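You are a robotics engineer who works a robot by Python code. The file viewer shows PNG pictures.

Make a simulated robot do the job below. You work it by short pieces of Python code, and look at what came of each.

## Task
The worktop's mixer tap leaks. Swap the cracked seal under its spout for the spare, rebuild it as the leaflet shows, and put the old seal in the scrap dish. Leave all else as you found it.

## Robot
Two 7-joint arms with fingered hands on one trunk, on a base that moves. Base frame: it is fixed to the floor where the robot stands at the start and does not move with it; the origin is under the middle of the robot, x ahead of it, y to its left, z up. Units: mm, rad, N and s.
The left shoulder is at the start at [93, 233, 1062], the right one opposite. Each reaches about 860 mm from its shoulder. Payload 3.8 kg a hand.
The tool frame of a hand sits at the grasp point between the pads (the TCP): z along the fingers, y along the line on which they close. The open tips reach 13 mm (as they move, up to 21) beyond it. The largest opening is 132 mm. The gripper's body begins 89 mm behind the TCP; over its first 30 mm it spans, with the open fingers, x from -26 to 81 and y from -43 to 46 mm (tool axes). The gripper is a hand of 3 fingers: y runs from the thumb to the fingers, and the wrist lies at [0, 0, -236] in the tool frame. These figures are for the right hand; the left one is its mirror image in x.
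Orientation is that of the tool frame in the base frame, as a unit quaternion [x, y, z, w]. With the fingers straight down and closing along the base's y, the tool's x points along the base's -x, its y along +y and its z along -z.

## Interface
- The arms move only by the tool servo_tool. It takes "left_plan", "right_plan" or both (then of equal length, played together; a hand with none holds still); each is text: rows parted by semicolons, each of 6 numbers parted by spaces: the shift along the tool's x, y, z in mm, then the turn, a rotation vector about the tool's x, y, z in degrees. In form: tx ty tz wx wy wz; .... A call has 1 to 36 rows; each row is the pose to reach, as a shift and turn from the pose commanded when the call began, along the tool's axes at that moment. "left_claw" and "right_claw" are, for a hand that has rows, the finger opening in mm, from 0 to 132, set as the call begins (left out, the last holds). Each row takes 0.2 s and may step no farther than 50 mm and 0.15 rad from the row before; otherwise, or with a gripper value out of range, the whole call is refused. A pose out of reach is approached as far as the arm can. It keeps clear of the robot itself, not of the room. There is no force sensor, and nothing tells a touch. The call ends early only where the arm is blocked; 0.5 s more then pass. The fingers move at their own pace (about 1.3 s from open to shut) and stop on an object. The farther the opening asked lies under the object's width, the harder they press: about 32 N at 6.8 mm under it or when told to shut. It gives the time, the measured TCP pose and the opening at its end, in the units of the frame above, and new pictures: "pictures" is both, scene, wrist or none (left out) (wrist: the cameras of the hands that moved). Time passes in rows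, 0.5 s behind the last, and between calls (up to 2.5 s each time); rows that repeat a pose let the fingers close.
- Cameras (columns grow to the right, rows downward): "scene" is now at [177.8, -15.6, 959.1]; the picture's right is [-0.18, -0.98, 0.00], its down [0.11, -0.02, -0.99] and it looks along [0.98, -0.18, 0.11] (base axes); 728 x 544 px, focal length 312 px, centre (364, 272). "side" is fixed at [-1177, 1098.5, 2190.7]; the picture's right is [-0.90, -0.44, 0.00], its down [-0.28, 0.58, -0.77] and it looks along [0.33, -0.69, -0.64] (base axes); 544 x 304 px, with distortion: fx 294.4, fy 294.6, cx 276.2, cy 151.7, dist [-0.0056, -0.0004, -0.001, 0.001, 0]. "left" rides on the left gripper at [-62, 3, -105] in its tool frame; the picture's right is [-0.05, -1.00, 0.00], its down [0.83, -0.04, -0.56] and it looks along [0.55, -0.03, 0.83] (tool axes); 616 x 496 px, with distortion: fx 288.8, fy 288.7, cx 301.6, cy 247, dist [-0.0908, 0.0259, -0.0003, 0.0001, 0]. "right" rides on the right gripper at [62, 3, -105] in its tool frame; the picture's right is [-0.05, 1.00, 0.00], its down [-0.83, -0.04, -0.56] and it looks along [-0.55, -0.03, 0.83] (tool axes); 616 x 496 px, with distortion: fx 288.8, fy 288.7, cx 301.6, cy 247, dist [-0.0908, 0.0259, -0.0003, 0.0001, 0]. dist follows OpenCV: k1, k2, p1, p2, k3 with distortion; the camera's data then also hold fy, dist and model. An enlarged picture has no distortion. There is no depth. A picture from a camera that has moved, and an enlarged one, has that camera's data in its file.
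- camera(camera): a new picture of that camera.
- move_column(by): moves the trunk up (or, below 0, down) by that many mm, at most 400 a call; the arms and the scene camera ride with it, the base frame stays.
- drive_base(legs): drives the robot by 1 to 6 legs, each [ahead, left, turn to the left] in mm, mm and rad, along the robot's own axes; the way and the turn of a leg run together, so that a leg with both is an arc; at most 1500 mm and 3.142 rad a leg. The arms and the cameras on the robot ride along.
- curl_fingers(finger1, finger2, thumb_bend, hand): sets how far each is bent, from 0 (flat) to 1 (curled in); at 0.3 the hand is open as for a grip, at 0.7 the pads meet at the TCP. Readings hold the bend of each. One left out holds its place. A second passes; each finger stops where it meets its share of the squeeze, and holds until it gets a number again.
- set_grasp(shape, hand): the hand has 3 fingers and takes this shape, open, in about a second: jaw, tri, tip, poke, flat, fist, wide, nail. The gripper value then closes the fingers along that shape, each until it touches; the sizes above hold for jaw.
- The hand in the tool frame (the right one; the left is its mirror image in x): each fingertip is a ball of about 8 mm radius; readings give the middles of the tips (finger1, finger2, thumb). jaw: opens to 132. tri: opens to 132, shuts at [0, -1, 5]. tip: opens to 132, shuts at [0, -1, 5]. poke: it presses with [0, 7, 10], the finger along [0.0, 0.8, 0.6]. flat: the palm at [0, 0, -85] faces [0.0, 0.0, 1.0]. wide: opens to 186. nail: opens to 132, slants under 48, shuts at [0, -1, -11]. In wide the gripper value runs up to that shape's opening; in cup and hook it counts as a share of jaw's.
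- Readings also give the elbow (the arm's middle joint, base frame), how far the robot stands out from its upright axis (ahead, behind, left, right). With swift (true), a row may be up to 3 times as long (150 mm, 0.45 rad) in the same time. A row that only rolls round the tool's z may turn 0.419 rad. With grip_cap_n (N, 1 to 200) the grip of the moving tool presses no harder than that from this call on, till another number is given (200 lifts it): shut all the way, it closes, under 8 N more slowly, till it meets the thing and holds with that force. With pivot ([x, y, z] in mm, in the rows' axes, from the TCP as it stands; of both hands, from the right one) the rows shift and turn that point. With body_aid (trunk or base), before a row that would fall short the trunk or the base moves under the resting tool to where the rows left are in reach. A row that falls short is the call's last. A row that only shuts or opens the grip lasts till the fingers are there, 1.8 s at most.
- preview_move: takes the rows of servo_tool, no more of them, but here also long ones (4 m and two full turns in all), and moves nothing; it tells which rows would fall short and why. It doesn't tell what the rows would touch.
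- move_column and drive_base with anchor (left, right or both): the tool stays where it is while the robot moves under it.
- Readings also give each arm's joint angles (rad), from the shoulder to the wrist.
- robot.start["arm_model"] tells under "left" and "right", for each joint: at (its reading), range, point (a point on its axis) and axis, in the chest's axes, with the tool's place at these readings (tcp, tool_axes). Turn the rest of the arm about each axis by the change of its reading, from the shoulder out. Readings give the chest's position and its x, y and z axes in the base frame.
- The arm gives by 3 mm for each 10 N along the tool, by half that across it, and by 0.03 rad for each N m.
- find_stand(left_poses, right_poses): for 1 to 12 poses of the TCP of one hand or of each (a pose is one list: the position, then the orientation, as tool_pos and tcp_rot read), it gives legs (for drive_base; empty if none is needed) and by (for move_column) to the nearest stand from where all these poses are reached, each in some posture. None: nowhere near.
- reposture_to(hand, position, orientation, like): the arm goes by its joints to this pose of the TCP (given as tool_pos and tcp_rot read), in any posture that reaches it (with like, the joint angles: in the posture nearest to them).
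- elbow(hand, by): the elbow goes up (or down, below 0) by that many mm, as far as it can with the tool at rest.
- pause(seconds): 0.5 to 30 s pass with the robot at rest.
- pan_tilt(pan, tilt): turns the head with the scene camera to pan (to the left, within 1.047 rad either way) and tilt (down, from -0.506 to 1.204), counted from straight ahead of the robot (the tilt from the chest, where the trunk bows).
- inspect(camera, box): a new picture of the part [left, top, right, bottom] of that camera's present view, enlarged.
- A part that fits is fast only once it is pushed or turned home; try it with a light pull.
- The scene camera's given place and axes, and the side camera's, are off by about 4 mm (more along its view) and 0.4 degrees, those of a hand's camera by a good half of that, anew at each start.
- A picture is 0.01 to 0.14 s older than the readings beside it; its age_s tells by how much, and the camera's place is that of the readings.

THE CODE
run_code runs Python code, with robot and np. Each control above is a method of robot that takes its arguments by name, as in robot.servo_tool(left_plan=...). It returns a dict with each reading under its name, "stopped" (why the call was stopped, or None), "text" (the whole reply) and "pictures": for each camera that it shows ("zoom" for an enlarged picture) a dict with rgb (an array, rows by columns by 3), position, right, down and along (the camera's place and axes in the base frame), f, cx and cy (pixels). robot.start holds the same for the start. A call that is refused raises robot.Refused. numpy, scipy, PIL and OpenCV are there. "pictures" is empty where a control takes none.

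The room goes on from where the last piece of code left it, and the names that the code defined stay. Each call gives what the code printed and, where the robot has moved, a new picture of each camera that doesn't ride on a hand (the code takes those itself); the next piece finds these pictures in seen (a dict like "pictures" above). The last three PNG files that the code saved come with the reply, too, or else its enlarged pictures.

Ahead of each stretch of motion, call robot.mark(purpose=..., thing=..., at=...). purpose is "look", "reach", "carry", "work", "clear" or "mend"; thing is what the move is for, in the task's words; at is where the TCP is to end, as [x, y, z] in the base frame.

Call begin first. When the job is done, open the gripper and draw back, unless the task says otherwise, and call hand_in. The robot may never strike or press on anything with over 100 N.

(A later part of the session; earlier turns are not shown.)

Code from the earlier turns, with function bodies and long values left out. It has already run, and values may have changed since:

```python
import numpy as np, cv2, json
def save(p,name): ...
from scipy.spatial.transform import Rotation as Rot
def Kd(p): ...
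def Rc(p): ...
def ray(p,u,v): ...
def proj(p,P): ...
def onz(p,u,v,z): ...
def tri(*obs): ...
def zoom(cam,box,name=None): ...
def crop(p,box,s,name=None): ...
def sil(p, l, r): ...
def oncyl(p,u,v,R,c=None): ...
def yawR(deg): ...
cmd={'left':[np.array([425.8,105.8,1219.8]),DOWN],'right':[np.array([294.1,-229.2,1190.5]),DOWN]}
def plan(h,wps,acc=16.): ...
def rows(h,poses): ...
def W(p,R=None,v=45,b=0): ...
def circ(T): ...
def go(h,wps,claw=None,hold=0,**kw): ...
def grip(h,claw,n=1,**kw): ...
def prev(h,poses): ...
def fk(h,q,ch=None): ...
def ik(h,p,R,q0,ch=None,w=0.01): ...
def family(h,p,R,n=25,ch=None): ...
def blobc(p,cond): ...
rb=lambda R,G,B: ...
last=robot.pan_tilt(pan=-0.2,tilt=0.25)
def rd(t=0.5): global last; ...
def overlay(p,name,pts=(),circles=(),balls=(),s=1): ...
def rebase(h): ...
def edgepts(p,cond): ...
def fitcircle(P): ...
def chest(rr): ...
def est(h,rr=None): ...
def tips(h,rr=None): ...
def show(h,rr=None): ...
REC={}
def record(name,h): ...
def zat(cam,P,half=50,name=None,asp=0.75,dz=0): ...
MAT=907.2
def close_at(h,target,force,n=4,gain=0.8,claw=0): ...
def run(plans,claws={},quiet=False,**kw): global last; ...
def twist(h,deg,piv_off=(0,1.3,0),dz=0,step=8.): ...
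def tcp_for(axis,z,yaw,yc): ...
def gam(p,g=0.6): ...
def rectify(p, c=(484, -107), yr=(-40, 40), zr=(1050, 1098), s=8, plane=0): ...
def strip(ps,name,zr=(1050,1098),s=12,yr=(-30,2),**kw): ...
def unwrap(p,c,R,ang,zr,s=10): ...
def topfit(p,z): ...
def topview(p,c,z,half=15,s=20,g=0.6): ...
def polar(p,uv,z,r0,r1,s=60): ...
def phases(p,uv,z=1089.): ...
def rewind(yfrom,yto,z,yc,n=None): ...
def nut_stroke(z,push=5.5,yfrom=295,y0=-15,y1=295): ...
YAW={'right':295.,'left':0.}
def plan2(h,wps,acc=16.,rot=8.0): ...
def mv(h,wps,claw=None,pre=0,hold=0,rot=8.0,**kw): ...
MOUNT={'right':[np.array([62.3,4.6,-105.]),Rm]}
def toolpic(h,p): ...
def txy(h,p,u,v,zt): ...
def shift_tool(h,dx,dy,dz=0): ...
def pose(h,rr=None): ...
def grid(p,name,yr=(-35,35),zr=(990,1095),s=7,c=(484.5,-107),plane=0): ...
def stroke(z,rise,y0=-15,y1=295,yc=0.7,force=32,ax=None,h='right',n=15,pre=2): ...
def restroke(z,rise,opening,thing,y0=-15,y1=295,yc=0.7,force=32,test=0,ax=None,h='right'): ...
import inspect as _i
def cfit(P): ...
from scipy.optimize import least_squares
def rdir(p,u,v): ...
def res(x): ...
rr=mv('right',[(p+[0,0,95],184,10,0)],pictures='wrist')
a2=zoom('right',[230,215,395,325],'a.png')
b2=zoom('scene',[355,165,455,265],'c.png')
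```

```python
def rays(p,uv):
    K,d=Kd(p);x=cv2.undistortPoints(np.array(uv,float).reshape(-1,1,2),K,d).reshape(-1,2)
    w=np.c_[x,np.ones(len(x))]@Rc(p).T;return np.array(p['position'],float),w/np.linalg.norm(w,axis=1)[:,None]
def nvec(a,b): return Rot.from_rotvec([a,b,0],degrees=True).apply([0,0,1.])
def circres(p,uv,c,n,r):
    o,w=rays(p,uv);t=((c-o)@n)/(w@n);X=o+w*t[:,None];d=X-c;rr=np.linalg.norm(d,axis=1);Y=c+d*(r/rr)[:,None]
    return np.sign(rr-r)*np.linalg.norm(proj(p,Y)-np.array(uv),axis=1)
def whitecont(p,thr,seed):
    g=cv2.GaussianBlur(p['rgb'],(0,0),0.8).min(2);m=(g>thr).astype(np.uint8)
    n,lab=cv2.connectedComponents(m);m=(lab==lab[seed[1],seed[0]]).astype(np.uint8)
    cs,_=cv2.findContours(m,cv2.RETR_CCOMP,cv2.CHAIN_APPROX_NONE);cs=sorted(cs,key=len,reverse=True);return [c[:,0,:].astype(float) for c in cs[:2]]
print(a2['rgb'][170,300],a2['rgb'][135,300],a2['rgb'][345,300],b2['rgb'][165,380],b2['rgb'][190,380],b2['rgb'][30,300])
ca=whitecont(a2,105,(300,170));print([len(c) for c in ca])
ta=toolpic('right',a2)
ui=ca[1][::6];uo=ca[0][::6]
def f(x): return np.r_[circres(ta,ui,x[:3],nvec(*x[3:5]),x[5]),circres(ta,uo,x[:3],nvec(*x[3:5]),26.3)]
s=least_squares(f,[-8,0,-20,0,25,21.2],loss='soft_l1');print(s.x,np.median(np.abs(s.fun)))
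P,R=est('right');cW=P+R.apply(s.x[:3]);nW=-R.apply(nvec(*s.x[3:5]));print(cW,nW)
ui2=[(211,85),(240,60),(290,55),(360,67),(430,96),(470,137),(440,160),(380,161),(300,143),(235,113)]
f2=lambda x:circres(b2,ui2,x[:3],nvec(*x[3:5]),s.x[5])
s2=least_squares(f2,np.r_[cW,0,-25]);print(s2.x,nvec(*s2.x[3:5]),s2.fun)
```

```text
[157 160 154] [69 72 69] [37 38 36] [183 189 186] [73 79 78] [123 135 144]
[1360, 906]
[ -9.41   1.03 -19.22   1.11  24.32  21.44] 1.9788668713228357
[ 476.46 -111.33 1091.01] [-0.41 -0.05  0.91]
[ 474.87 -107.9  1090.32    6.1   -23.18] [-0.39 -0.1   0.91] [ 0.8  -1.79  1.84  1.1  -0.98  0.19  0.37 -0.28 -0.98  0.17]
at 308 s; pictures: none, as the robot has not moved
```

```python
SP_top=s.x[:3].copy();SP_d=nvec(*s.x[3:5]);SP_bot=SP_top+57.3*SP_d;print(SP_bot)
def level_R(R,d):
    v=R.apply(d);axx=np.cross(v,[0,0,-1.]);ang=np.arcsin(np.linalg.norm(axx));return Rot.from_rotvec(axx/np.linalg.norm(axx)*ang)*R
RL=level_R(cmd['right'][1],SP_d);print(RL.as_matrix())
p0,R0=cmd['right'];
from scipy.spatial.transform import Slerp
def interp(h,keys,n):
    """smooth (cosine) blend to one pose"""
    p0,R0=cmd[h];p1,R1=keys;sl=Slerp([0,1],Rot.concatenate([R0,R1]))
    return [(p0+(p1-p0)*t,sl(t)) for t in (1-np.cos(np.pi*np.arange(1,n+1)/n))/2]
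q=np.array(last['right_joint angles'])
for pp in [p0,np.array([490,-310,1030.]),np.array([485,-110,1073.]),np.array([485,-110,975.])]:
    print(pp,ik('right',pp,RL,q,chest(last)))
prev('right',[(p0,RL),(np.array([490,-310,1040.]),RL),(np.array([485,-110,1068.]),RL),(np.array([485,-110,975.]),RL)])
print(last['text'])
```

```text
[14.18 -0.05 32.99]
[[ 0.91  0.07 -0.41]
 [ 0.06 -1.   -0.05]
 [-0.41  0.02 -0.91]]
[ 485.25 -109.3  1073.  ] (array([ 1.99,  0.63, -1.67,  0.99, -0.89,  1.86, -0.9 ]), np.float64(0.00014047062200753122))
[ 490. -310. 1030.] (array([ 1.8 ,  1.  , -1.63,  1.1 , -1.11,  1.88, -1.2 ]), np.float64(2.20210624010376e-05))
[ 485. -110. 1073.] (array([ 1.99,  0.64, -1.66,  0.99, -0.89,  1.86, -0.9 ]), np.float64(0.00016571675921409271))
[ 485. -110.  975.] (array([ 1.74,  0.61, -1.49,  1.05, -1.12,  1.79, -0.85]), np.float64(0.00012098036599289712))
right every row is in reach
right fingertips at the last pose, as now bent (base frame): [[496.0, -139.0, 966.0], [473.0, -141.0, 975.0], [480.0, -78.0, 971.0]]
t: 308.1
left_tool_pos: [426.4, 106.9, 1220.0]
left_tcp_rot: [0.0, 1.0, 0.0, -0.001]
left_opening: 131.8
left_shape: jaw
left_bend: [0.3, 0.3, 0.3]
left_fingertips: [[-11.9, 74.0, 4.9], [11.9, 74.2, 4.3], [0.4, -75.6, 4.2]]
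left_joint angles: [1.96, 0.873, -0.979, 1.527, -1.208, 2.012, -0.351]
left_elbow: [309.2, 346.7, 1318.1]
right_tool_pos: [485.6, -109.6, 1072.6]
right_tcp_rot: [0.999, 0.035, 0.002, 0.0]
right_opening: 45.6
right_shape: jaw
right_bend: [0.57, 0.57, 0.55]
right_fingertips: [[11.3, 30.4, 5.4], [-12.2, 29.4, 6.0], [0.0, -32.1, 4.5]]
right_joint angles: [1.854, 0.888, -1.319, 1.56, -1.314, 1.634, -0.56]
right_elbow: [317.6, -358.6, 1284.3]
right joints allow a turn about the tool's z of: [3.665, -2.443]
trunk travel left (down, up): [-475.0, 7.0]
robot x, y, heading: [-2.4, 1.4, 0.0]
stands out: [572.0, 280.0, 419.0, 424.0]
chest position: [-10.7, 0.2, 1177.4]
chest axes: [[0.988, 0.0, -0.1546], [0.0, 1.0, -0.0001], [0.1546, 0.0001, 0.988]]
head pan, tilt: [-0.201, 0.251]
at 308 s; pictures: scene, side
```

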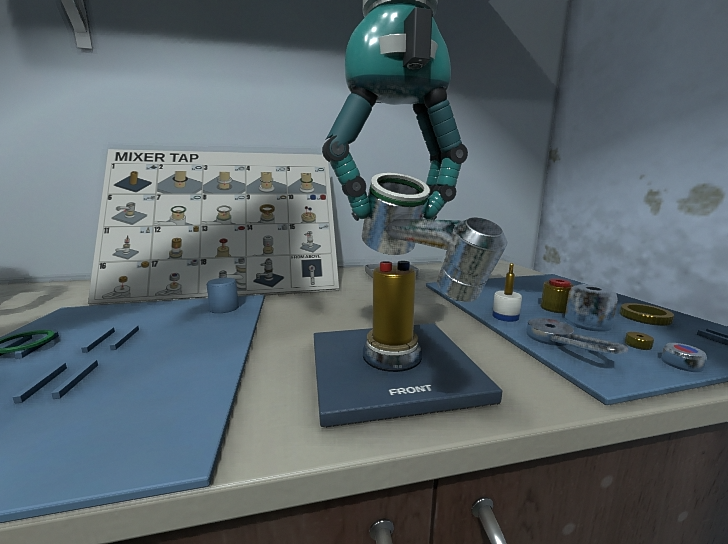

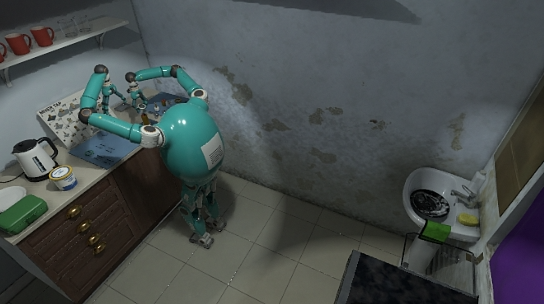

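```python
robot.mark(purpose='mend',thing='spout',at=[485,-115,1073])
rr=run({'right':interp('right',(np.array([485.,-115,1073]),RL),8)},grip_cap_n=40,pictures='wrist')
a3=zoom('right',[230,215,395,325],'a.png');b3=zoom('scene',[335,155,525,317],'c.png')
def ringpose(a,thr=105,seed=(300,170),x0=None):
    ca=whitecont(a,thr,seed);ta=toolpic('right',a);ui=ca[1][::6];uo=ca[0][::6]
    f=lambda x:np.r_[circres(ta,ui,x[:3],nvec(*x[3:5]),21.44),circres(ta,uo,x[:3],nvec(*x[3:5]),26.3)]
    s=least_squares(f,[-9,1,-19,1,24] if x0 is None else x0,loss='soft_l1');return s.x,np.median(np.abs(s.fun))
try: print(ringpose(a3))
except Exception as e: print(e)
```

```text
right t 310.2 stop None cmd [ 485. -115. 1073.] FK [ 486.35 -115.23 1071.36] FK-cmd [ 1.35 -0.23 -1.64] read-FK [-0.95 -0.87  1.84] rot err [ 0.09 -0.12 -0.05] open 45.8
   tips [[11.3, 30.4, 5.4], [-12.2, 29.4, 6.0], [0.0, -32.1, 4.5]] centre [ 485.21 -115.26 1066.81] R 24.0 q [1.913, 0.649, -1.511, 0.997, -1.005, 1.918, -0.862] chest [-10.7, 0.1, 1177.2]
(array([ -9.8 ,   0.95, -18.97,   1.14,  25.36]), np.float64(1.666714153984877))
at 310 s; pictures: scene, side, a.png, c.png
```

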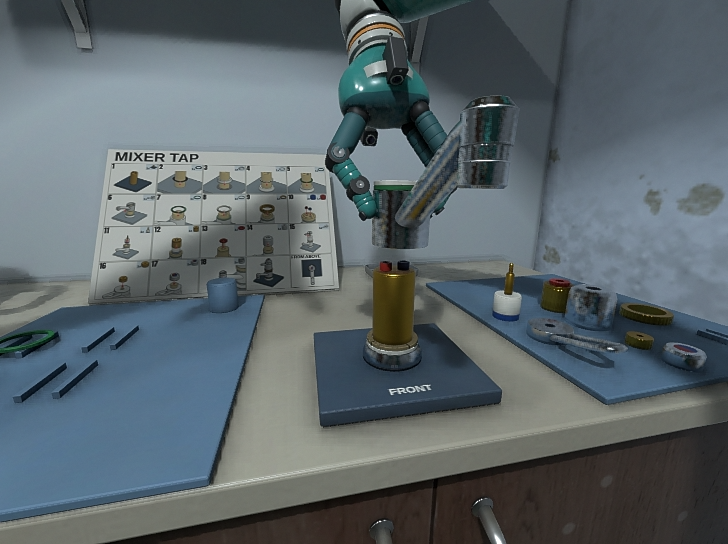

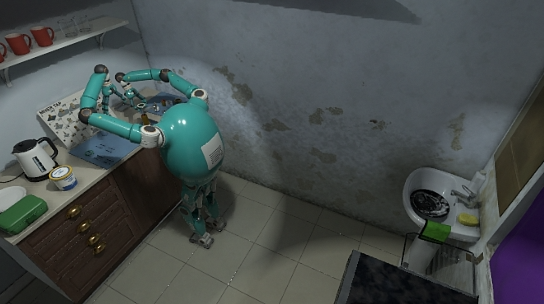

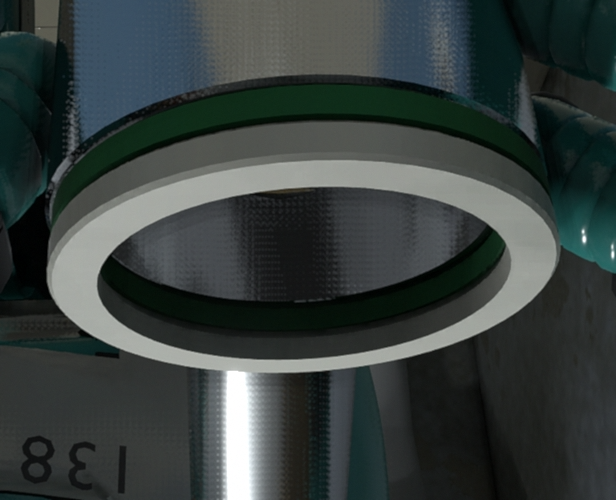

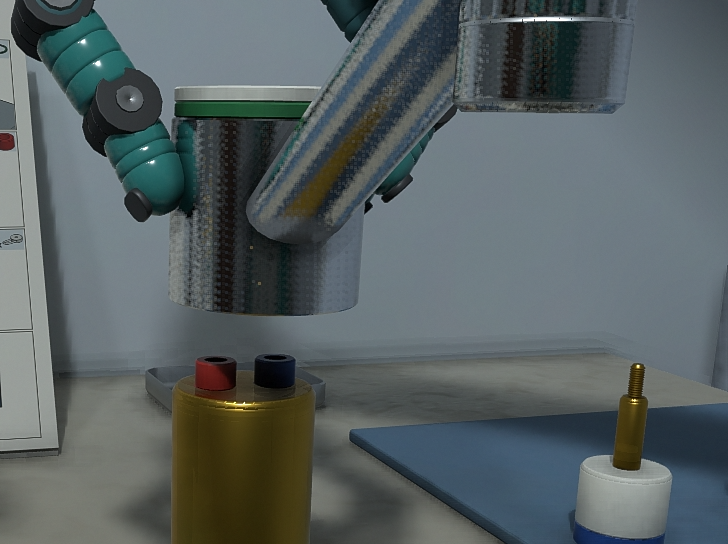

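```python
robot.mark(purpose='reach',thing='cracked seal',at=[484.5,-109,1045])
pr_=interp('right',(np.array([490.,-315,1045]),RL),10)
pl,yl=plan2('left',[((478,-90,1100),-10,40,40),((484.5,-109,1045),-10,25,0)])
pl=[tuple(cmd['left'])]*3+pl;print(len(pl))
for (a_,_),(b_,_) in zip(pl,pr_+[pr_[-1]]*20): print(np.round(a_),np.round(b_),end=' | ')
prev('left',pl)
rr=run({'left':pl,'right':pr_},{'left':66},pictures='wrist');YAW['left']=yl
a3=zoom('right',[230,215,395,325]);print(ringpose(a3))
al=zoom('left',[170,100,440,340],'a.png');bl=zoom('scene',[325,215,475,380],'c.png');save(rr['pictures']['right'],'b.png')
```

```text
13
[ 426.  106. 1220.] [ 485. -120. 1072.] | [ 426.  106. 1220.] [ 485. -134. 1070.] | [ 426.  106. 1220.] [ 486. -156. 1067.] | [ 428.   97. 1215.] [ 487. -184. 1063.] | [ 433.   77. 1202.] [ 488. -215. 1059.] | [ 442.   47. 1184.] [ 488. -246. 1055.] | [ 450.   15. 1164.] [ 489. -274. 1051.] | [ 458.  -16. 1145.] [ 490. -296. 1048.] | [ 467.  -48. 1126.] [ 490. -310. 1046.] | [ 475.  -77. 1104.] [ 490. -315. 1045.] | [ 481.  -98. 1075.] [ 490. -315. 1045.] | [ 483. -106. 1054.] [ 490. -315. 1045.] | [ 484. -109. 1045.] [ 490. -315. 1045.] | left left hand would fall short: row 10, 11, 12, 13 (row 10: the arm would meet the other arm; short by 19.0 mm and 0.017 rad; the last pose is in reach with the trunk moved by -50.0 mm; with body_aid the robot looks for a place from which the rows are in reach)
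left fingertips at the last pose, as now bent (base frame): [[510.0, -38.0, 1041.0], [486.0, -34.0, 1041.0], [472.0, -182.0, 1042.0]]
left t 313.1 stop None cmd [ 484.5 -109.  1045. ] FK [ 485.18 -109.85 1044.83] FK-cmd [ 0.68 -0.85 -0.17] read-FK [-1.88  0.45  0.47] rot err [-0.08  0.15  0.09] open 65.9
   tips [[-11.9, 40.3, 5.2], [11.8, 40.7, 5.1], [0.1, -42.6, 4.1]] centre [ 484.51 -109.94 1040.  ] R 34.4 q [1.967, 0.239, -1.335, 0.977, -1.354, 1.618, -0.593] chest [-10.4, -0.1, 1177.2]
right t 313.1 stop None cmd [ 490. -315. 1045.] FK [ 490.45 -315.79 1043.96] FK-cmd [ 0.45 -0.79 -1.04] read-FK [0.95 1.19 1.74] rot err [ 0.1  -0.16 -0.17] open 45.6
   tips [[11.3, 30.4, 5.4], [-12.2, 29.4, 6.0], [0.0, -32.1, 4.5]] centre [ 489.31 -315.82 1039.41] R 24.0 q [1.824, 1.016, -1.627, 1.082, -1.108, 1.902, -1.213] chest [-10.4, -0.1, 1177.2]
(array([  6.21,  -0.3 , -36.91, -23.04,   2.07]), np.float64(58.401422627513746))
at 313 s; pictures: scene, side, a.png, c.png, b.png
```

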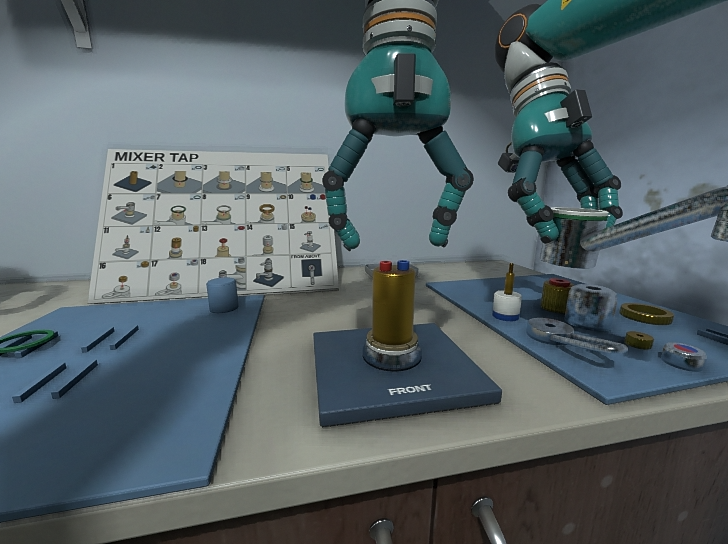

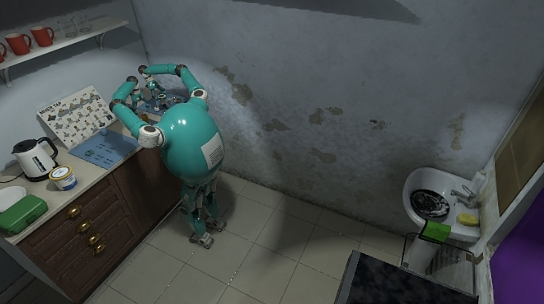

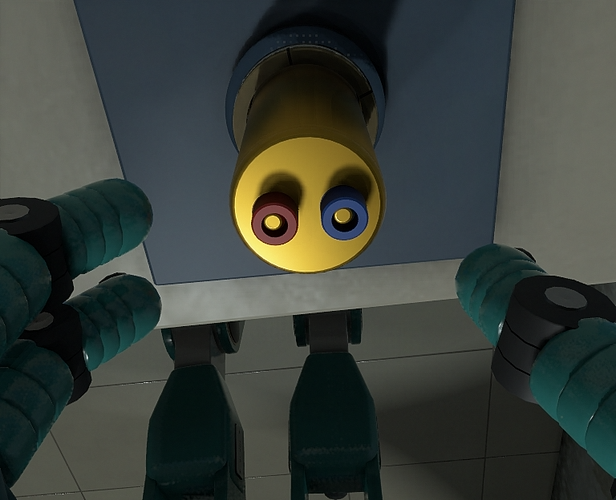

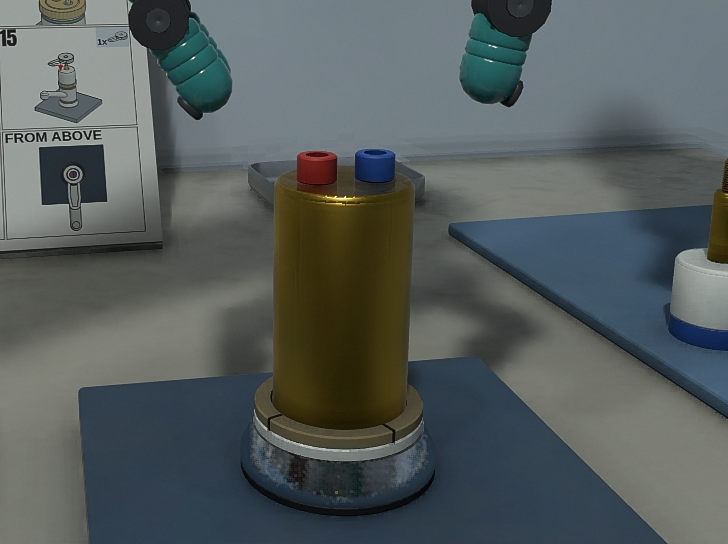

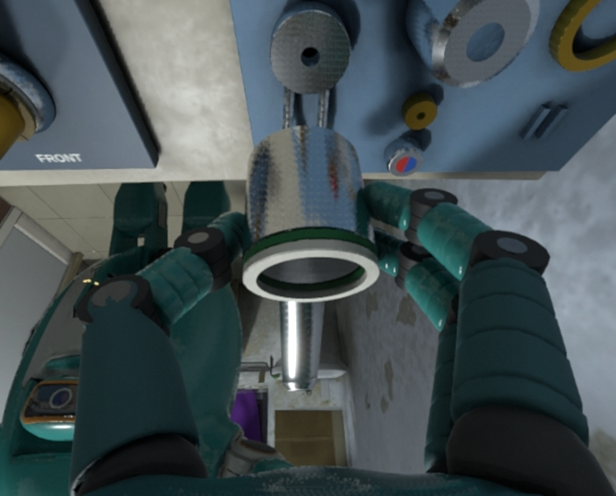

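```python
pl_=last['pictures']['left'];Pr=np.array(last['left_tool_pos']);Rr=Rot.from_quat(last['left_tcp_rot'])
t=Rr.inv().apply(np.array(pl_['position'])-Pr);Rm=Rr.inv().as_matrix()@Rc(pl_);print(t,Rm)
prr=last['pictures']['right'];Pq=np.array(last['right_tool_pos']);Rq=Rot.from_quat(last['right_tcp_rot'])
print(Rq.inv().apply(np.array(prr['position'])-Pq),Rq.inv().as_matrix()@Rc(prr),MOUNT['right'])
MOUNT['left']=(t.copy(),Rm.copy())
T=np.array(last['left_fingertips'])
z1=zoom('left',[180,165,260,275]);z2=zoom('left',[345,190,425,270])
overlay(toolpic('left',z1),'a.png',balls=T[:2]);overlay(toolpic('left',z2),'b.png',balls=T[2:])
print(z1['rgb'].shape,z2['rgb'].shape)
```

```text
[ -63.35    1.62 -103.52] [[-0.05  0.83  0.55]
 [-1.   -0.05 -0.03]
 [ 0.   -0.55  0.83]]
[  59.93    2.78 -101.75] [[-0.05 -0.83 -0.56]
 [ 1.   -0.04 -0.03]
 [-0.   -0.56  0.83]] [array([  63.5,    1.1, -105. ]), array([[-0.05, -0.83, -0.56],
       [ 1.  , -0.04, -0.03],
       [ 0.  , -0.56,  0.83]])]
(500, 616, 3) (500, 616, 3)
at 313 s; pictures: a.png, b.png
```

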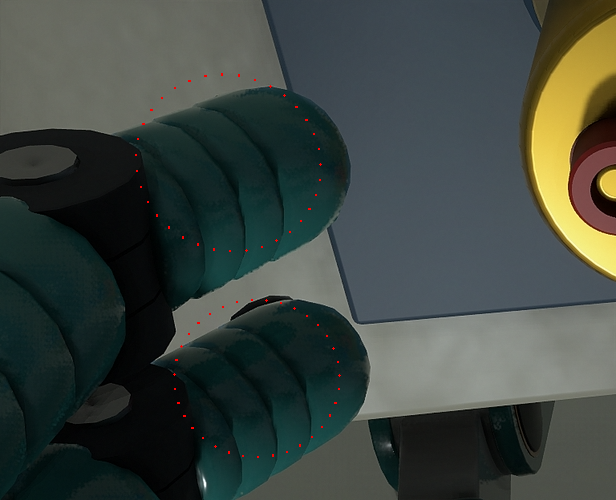

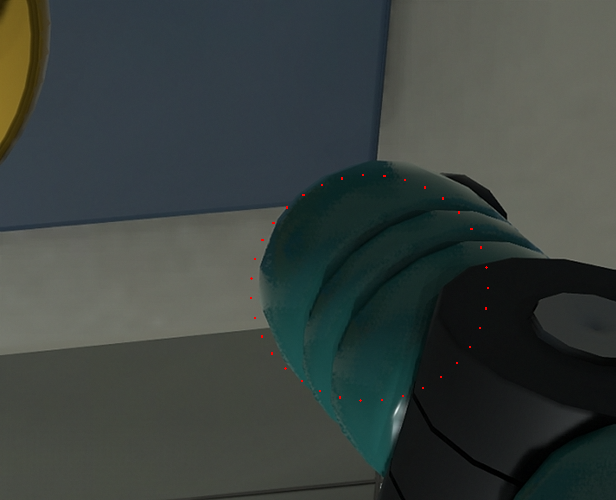

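```python
T=np.array([[-12,40.5,5.1],[12,40.5,5.1],[0,-42.3,4.1]])
obs=[(z1,0,[(270,87),(310,98),(340,130),(350,170),(340,210),(320,235)]),(z1,1,[(290,299),(330,305),(360,335),(370,370),(362,402),(340,430)]),(z2,2,[(380,161),(330,173),(290,205),(265,245),(260,290),(275,340)])]
def f(x):
    MOUNT['left']=(x[:3],Rm);o=[]
    for z,i,uv in obs:
        O,w=rays(toolpic('left',z),uv);d=T[i]-O;o+=list(np.linalg.norm(d-(w@d)[:,None]*w,axis=1)-x[3])
    return np.r_[o,0.1*(x[:3]-[-62,3,-105]),0.3*(x[3]-8)]
s=least_squares(f,[-62,3,-105,8]);print(s.x,s.fun);MOUNT['left']=(s.x[:3].copy(),Rm)
P,R=est('left')
q1=txy('left',al,273,224,P[2]-1019.5);q2=txy('left',al,344,219,P[2]-1019.5);m=(q1+q2)/2;print('pins',m,P+R.apply(m))
c,r=cfit([txy('left',al,u,v,P[2]-1009.5) for u,v in [(230,205),(386,198),(310,272),(250,250),(368,245)]]);print('top',c,r,P+R.apply([c[0],c[1],P[2]-1009.5]))
z3=zoom('left',[255,100,355,200]);save(dict(rgb=gam(z3['rgb'],0.55)) if False else dict(rgb=(255*(z3['rgb']/255.)**0.5).astype(np.uint8)),'a.png')
bz=zoom('scene',[355,325,430,381]);grid(bz,'g.png',yr=(-40,40),zr=(905,955),s=12)
```

```text
[ -65.26    3.59 -107.85    7.92] [-0.72 -0.31 -0.15 -0.04  0.17  0.42 -0.1   0.24  0.06 -0.01 -0.21 -0.2   0.76  0.4  -0.05 -0.13 -0.2   0.04 -0.33  0.06 -0.28 -0.03]
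pins [-2.8  -1.29 25.33] [ 487.65 -111.63 1019.5 ]
top [-2.93 -1.11] 20.66177580929715 [ 487.79 -111.49 1009.5 ]
at 313 s; pictures: a.png, g.png
```

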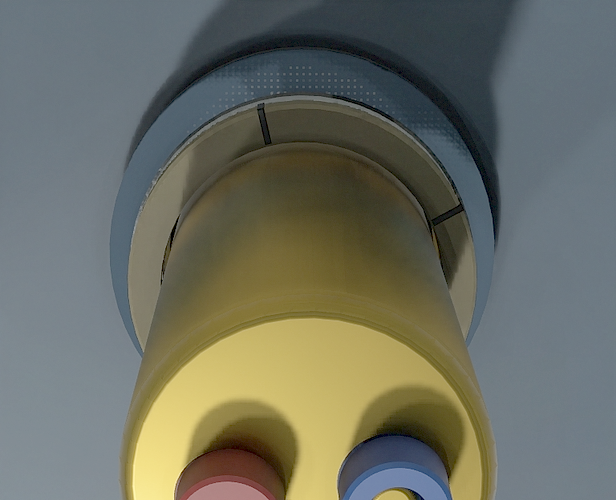

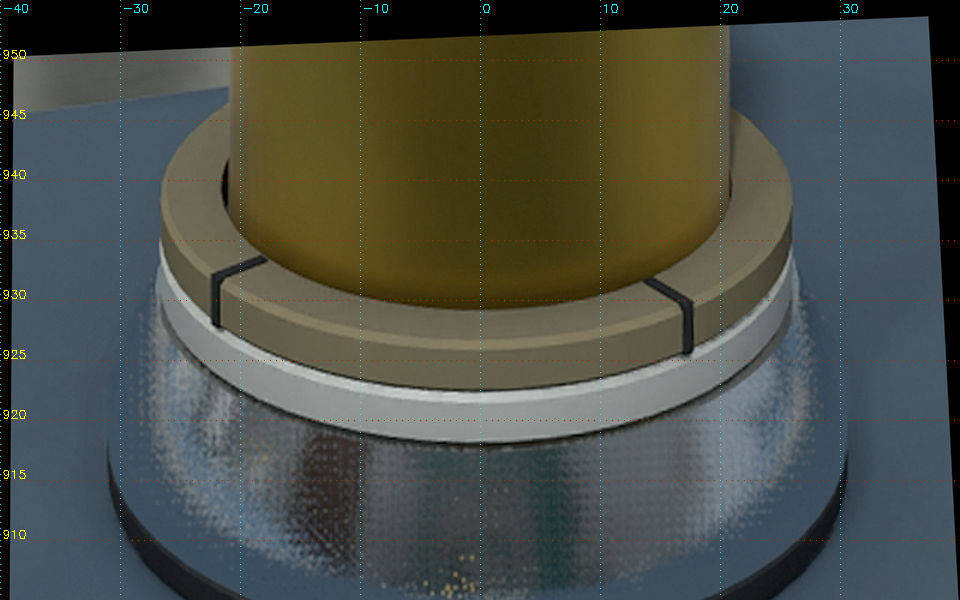

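```python
c,r=cfit([txy('left',z3,u,v,P[2]-940.3) for u,v in [(128,270),(477,260),(300,101),(165,170),(440,165)]]);print('seal',c,r,P+R.apply([c[0],c[1],P[2]-940.3]))
rr=mv('left',[((485.8,-110.6,948),-10,25,0)],pictures='wrist')
al=zoom('left',[190,130,430,330],'a.png');bz=zoom('scene',[340,300,446,380],'b.png');grid(bz,'g.png',yr=(-56,56),zr=(915,965),s=11)
```

```text
seal [-3.78 -0.87] 26.434974737106295 [ 488.48 -111.5   940.29]
left t 314.8 stop None cmd [ 485.8 -110.6  948. ] FK [ 486.82 -111.57  948.53] FK-cmd [ 1.02 -0.97  0.53] read-FK [-0.62 -0.03 -0.53] rot err [-0.1   0.04  0.06] open 65.9
   tips [[-11.9, 40.3, 5.2], [11.8, 40.7, 5.1], [0.1, -42.6, 4.1]] centre [ 486.15 -111.67  943.71] R 34.4 q [1.826, 0.197, -1.414, 1.009, -1.442, 1.475, -0.572] chest [-10.4, 0.0, 1177.2]
at 315 s; pictures: scene, side, a.png, b.png, g.png
```

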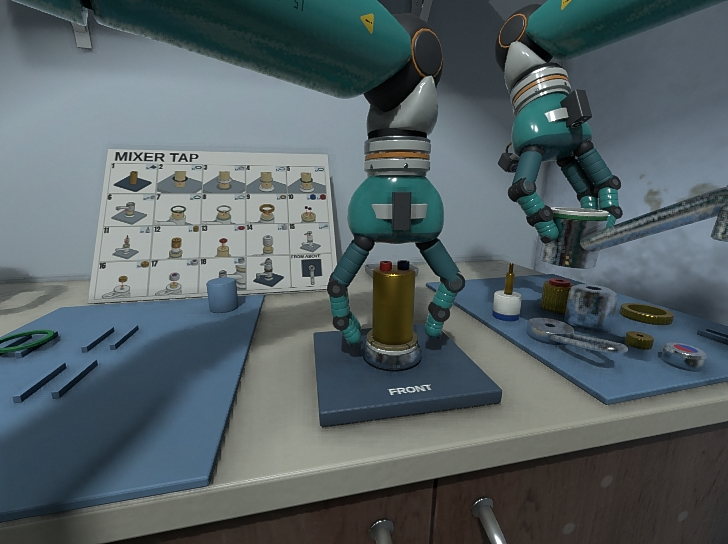

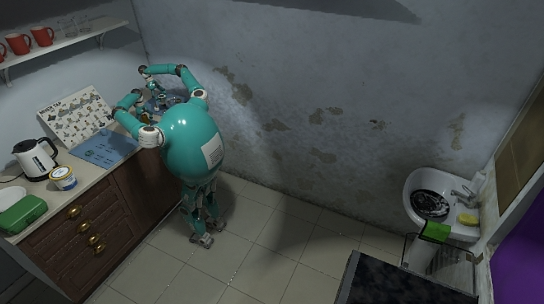

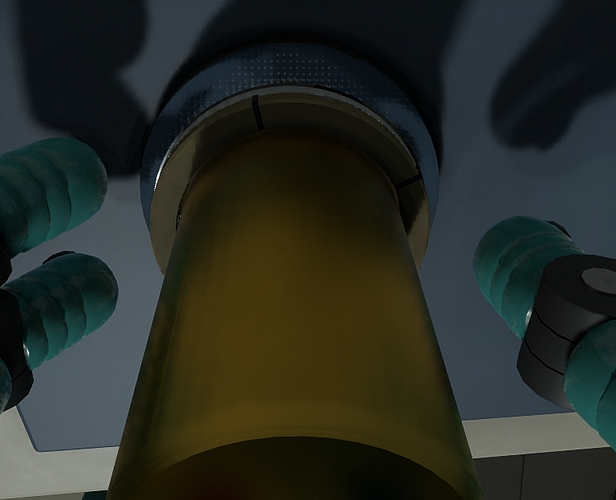

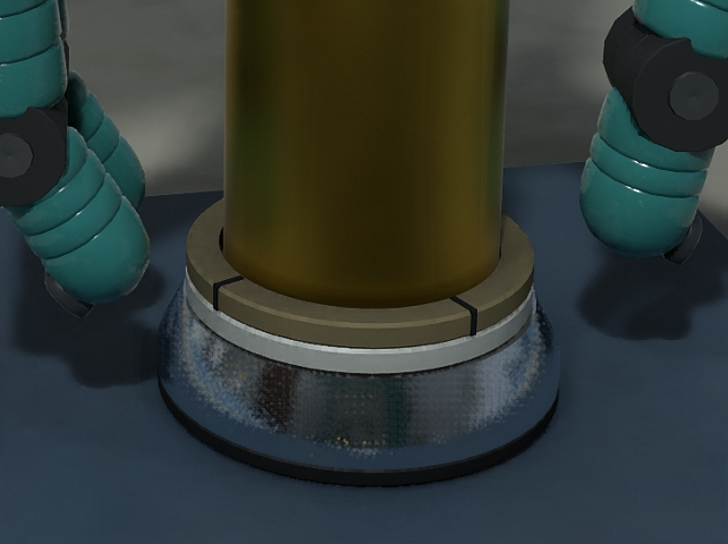

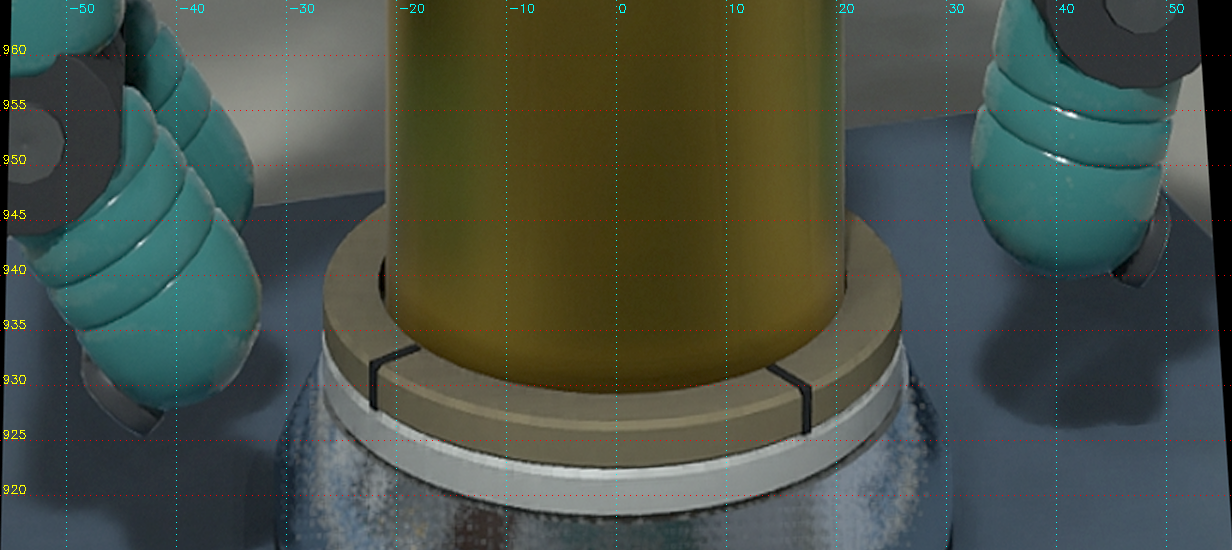

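```python
z3=zoom('left',[240,150,370,255]);save(dict(rgb=np.clip(400*(z3['rgb']/255.)**0.6,0,255).astype(np.uint8)),'a.png')
```

```text
at 315 s; pictures: a.png
```

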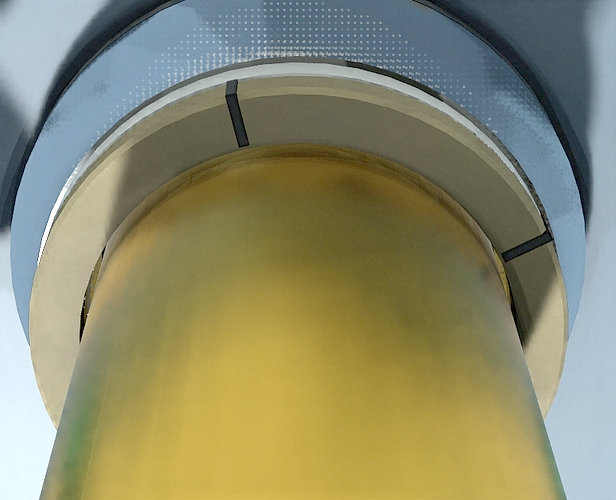

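```python
P,R=est('left');T=np.array([[-12,40.5,5.1],[12,40.5,5.1],[0,-42.3,4.1]]);up=np.array([0,0,1.])
tz=toolpic('left',z3)
def ballres(p,uv,c,r=7.95):
    O,w=rays(p,uv);d=c-O;return np.linalg.norm(d-(w@d)[:,None]*w,axis=1)-r
def f(x):
    H=x[:3];S=x[3:6];St=R.inv().apply(S-H);nt=R.inv().apply(up)
    o=[ballres(bz,[(150,258),(146,235),(135,288),(105,302)],H+R.apply(T[1]))*6.8,ballres(bz,[(146,185)],H+R.apply(T[0]))*6.8,ballres(bz,[(581,205),(590,235),(615,254),(645,257)],H+R.apply(T[2]))*6.8,
       circres(bz,[(186,248),(535,262),(360,329)],S-0.6*up,up,x[6]),circres(bz,[(360,347)],S-4*up,up,x[6]),
       circres(tz,[(295,143),(245,148),(150,192),(82,320),(420,176),(505,258)],St,nt,x[7])*0.5,circres(tz,[(28,330),(567,345)],St-0.6*nt,nt,x[6])*0.5,circres(tz,[(295,77)],St-4*nt,nt,x[6])*0.5,[(S[0]-484.5)*1]]
    return np.concatenate(o)
s=least_squares(f,np.r_[P,484.5,-107,939.3,26.5,21.4]);print(s.x,s.fun);St=R.inv().apply(s.x[3:6]-s.x[:3]);print('seal top centre in tool',St,'in FK',P+R.apply(St))
```

```text
[ 488.94 -107.9   947.87  488.79 -108.14  938.39   26.71   21.93] [ 2.22  0.61 -0.18 -4.29  0.94 -0.19  1.97  1.76  1.5   0.59 -0.42  1.75 -2.   -0.03  0.44  0.71 -1.89 -0.79  1.51  0.71 -0.45 -0.26  4.29]
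seal top centre in tool [ 0.1  -0.24  9.48] in FK [ 486.67 -111.81  939.05]
at 315 s; pictures: none, as the robot has not moved
```

```python
p=shift_tool('left',0,-0.6,-3.5)
rr=run({'left':[(p,cmd['left'][1])]*2},{'left':0},grip_cap_n=7,pictures='wrist')
bz=zoom('scene',[345,305,441,377],'b.png');grid(bz,'g.png',yr=(-50,50),zr=(915,960),s=12);z3=zoom('left',[215,150,395,295]);save(dict(rgb=np.clip(400*(z3['rgb']/255.)**0.6,0,255).astype(np.uint8)),'a.png')
```

```text
left t 315.7 stop None cmd [ 485.7  -111.19  944.5 ] FK [ 486.9  -111.57  943.78] FK-cmd [ 1.2  -0.38 -0.72] read-FK [-0.6  -0.23  1.62] rot err [ 0.    0.09 -0.06] open 46.5
   tips [[-11.5, 32.0, 5.5], [11.6, 31.2, 4.9], [-0.2, -32.6, 4.1]] centre [ 487.99 -111.22  938.94] R 25.2 q [1.82, 0.192, -1.419, 1.004, -1.445, 1.47, -0.576] chest [-10.4, 0.0, 1177.2]
at 316 s; pictures: scene, side, b.png, g.png, a.png
```

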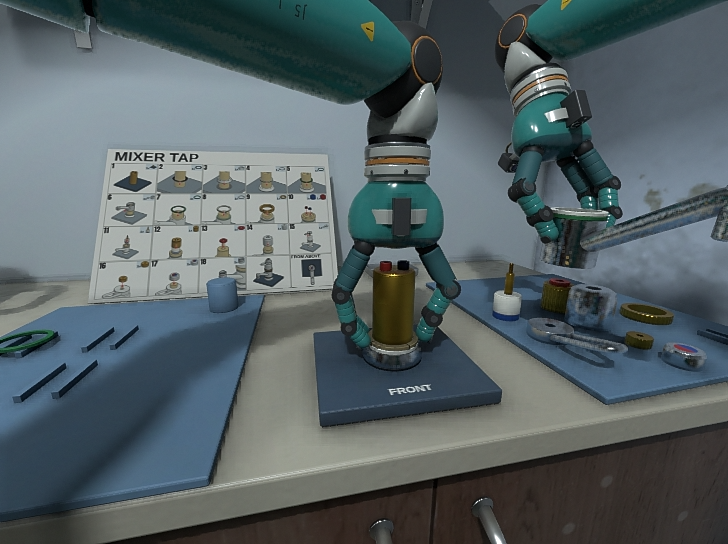

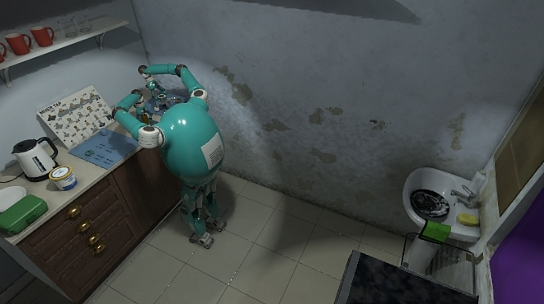

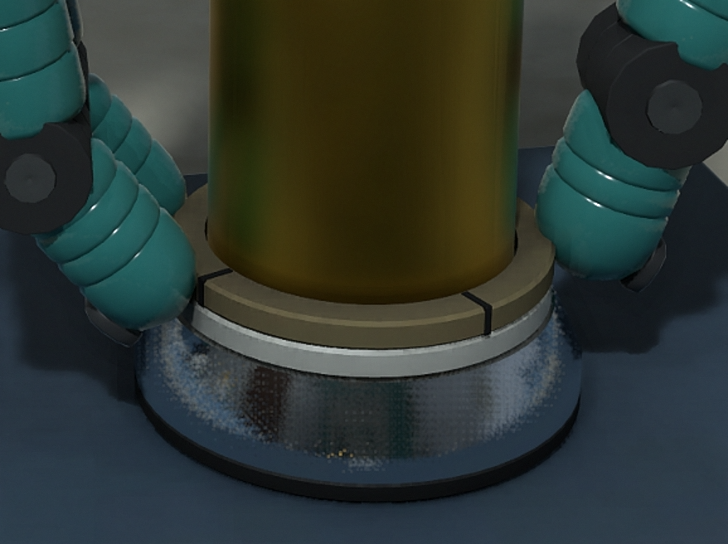

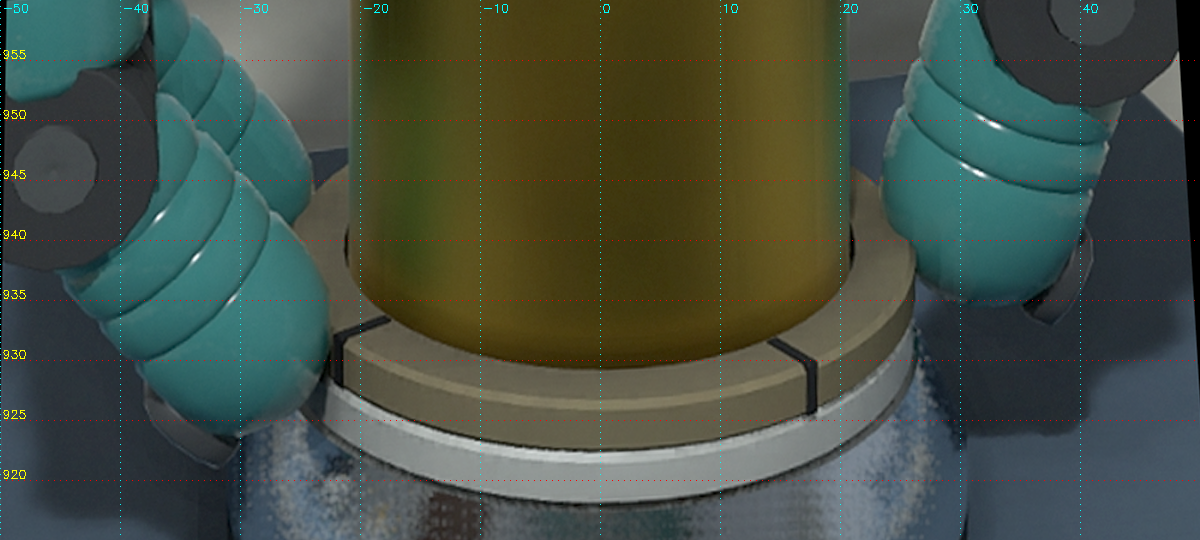

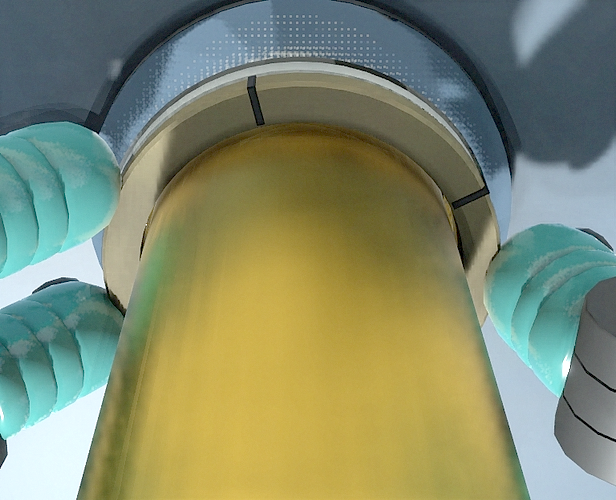

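```python
record('old_on','left')
robot.mark(purpose='carry',thing='cracked seal',at=[514,207,922])
p=cmd['left'][0].copy()
rr=mv('left',[(p+[0,0,9],-10,4,0)],pictures='wrist')
bz=zoom('scene',[345,295,441,367],'b.png');z3=zoom('left',[215,150,395,295]);save(dict(rgb=np.clip(400*(z3['rgb']/255.)**0.6,0,255).astype(np.uint8)),'a.png')
```

```text
left t 316.7 stop None cmd [ 485.7  -111.19  953.5 ] FK [ 486.73 -111.95  953.35] FK-cmd [ 1.03 -0.76 -0.15] read-FK [-0.13  0.05  2.15] rot err [-0.03  0.13 -0.06] open 44.5
   tips [[-12.2, 30.1, 5.0], [11.8, 29.4, 4.8], [0.1, -30.9, 4.1]] centre [ 487.85 -111.54  948.71] R 23.5 q [1.834, 0.197, -1.41, 1.005, -1.436, 1.484, -0.576] chest [-10.3, 0.0, 1177.1]
at 317 s; pictures: scene, side, b.png, a.png
```

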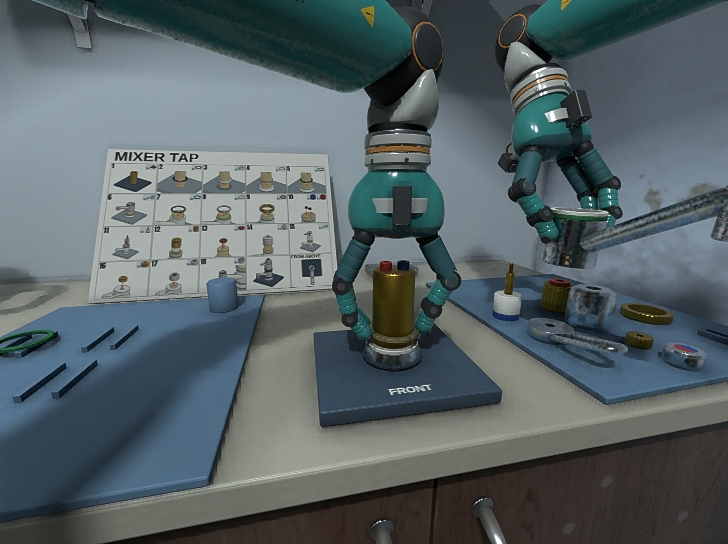

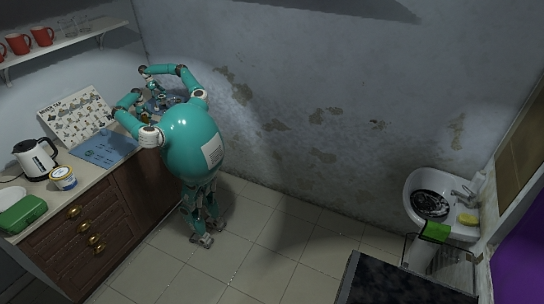

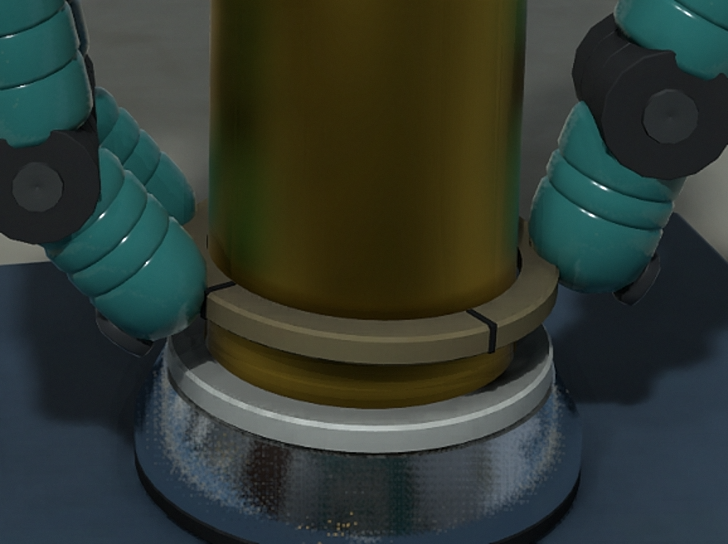

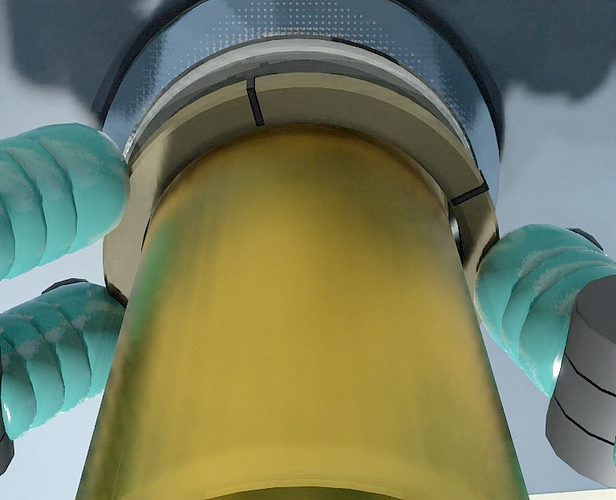

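```python
p=cmd['left'][0].copy()
rr=mv('left',[(p+[0.2,0.5,15],-10,9,5),(p+[0.2,0.7,88],-10,13,0)],pictures='wrist')
bz=zoom('scene',[335,205,455,295],'b.png');z3=zoom('left',[215,150,395,295]);save(dict(rgb=np.clip(300*(z3['rgb']/255.)**0.7,0,255).astype(np.uint8)),'a.png')
zr=zoom('scene',[0,300,160,420],'c.png')
```

```text
left t 318.7 stop None cmd [ 485.9  -110.49 1041.5 ] FK [ 486.18 -109.99 1042.09] FK-cmd [0.28 0.5  0.59] read-FK [-1.38  1.09  0.61] rot err [-0.13  0.05  0.14] open 44.3
   tips [[-11.9, 29.8, 5.1], [11.8, 29.4, 4.8], [0.1, -30.9, 4.1]] centre [ 486.79 -109.59 1037.4 ] R 23.4 q [1.962, 0.237, -1.335, 0.976, -1.36, 1.614, -0.593] chest [-10.4, 0.0, 1177.2]
at 319 s; pictures: scene, side, b.png, a.png, c.png
```

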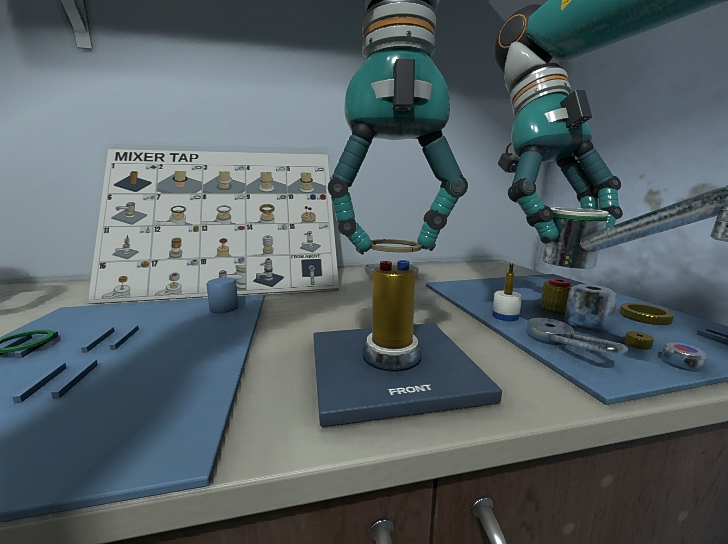

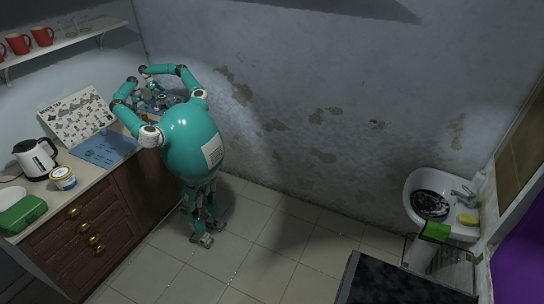

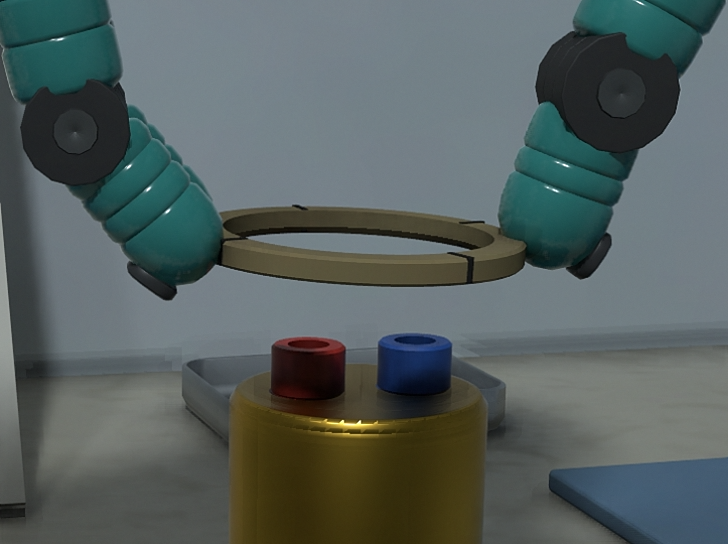

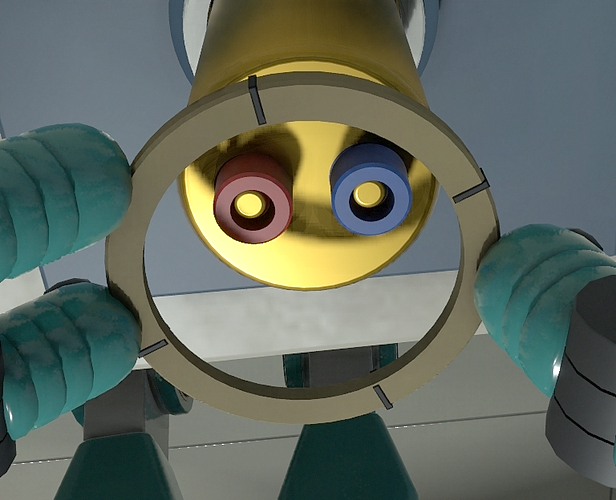

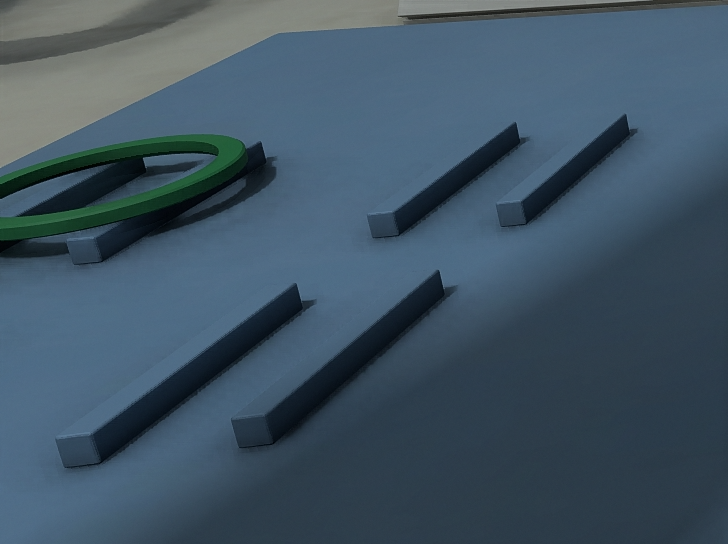

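```python
ZL=z3;REC['old_up']=dict(img=z3,cmd=cmd['left'][0].copy(),fk=est('left'))
for uv in [(64,467),(102,463),(239,447),(274,443),(303,309),(444,295),(372,238),(399,236),(500,226),(526,224),(519,143),(630,134),(75,265),(103,262),(266,163)]: print(uv,onz(zr,*uv,MAT-1.2))
rr=mv('left',[((490,-60,1046),-8,45,30),((512,205,1000),0,45,40),((512,205,958),0,25,0)],pictures='wrist')
pl_=rr['pictures']['left'];save(pl_,'a.png');al=zoom('left',[190,90,430,330],'b.png')
a3=zoom('right',[230,215,395,325],'c.png')
```

```text
(64, 467) [491.4  231.84 906.  ]
(102, 463) [491.35 225.69 906.  ]
(239, 447) [491.7  203.44 906.  ]
(274, 443) [491.76 197.61 906.  ]
(303, 309) [546.68 225.89 906.  ]
(444, 295) [547.05 197.81 906.  ]
(372, 238) [581.27 231.85 906.  ]
(399, 236) [581.07 225.83 906.  ]
(500, 226) [581.83 203.77 906.  ]
(526, 224) [581.68 197.83 906.  ]
(519, 143) [636.5  226.39 906.  ]
(630, 134) [636.9  197.83 906.  ]
(75, 265) [580.51 293.89 906.  ]
(103, 262) [580.84 288.41 906.  ]
(266, 163) [636.02 288.77 906.  ]
left t 321.4 stop None cmd [512. 205. 958.] FK [513.73 206.6  959.71] FK-cmd [1.73 1.6  1.71] read-FK [-0.13  0.1   0.49] rot err [ 0.23 -0.13 -0.35] open 44.2
   tips [[-11.9, 29.8, 5.1], [11.8, 29.4, 4.8], [0.1, -30.9, 4.1]] centre [514.29 207.13 955.09] R 23.4 q [1.639, 1.028, -1.41, 1.566, -1.447, 1.45, -0.702] chest [-10.4, -0.1, 1177.2]
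at 321 s; pictures: scene, side, a.png, b.png, c.png
```

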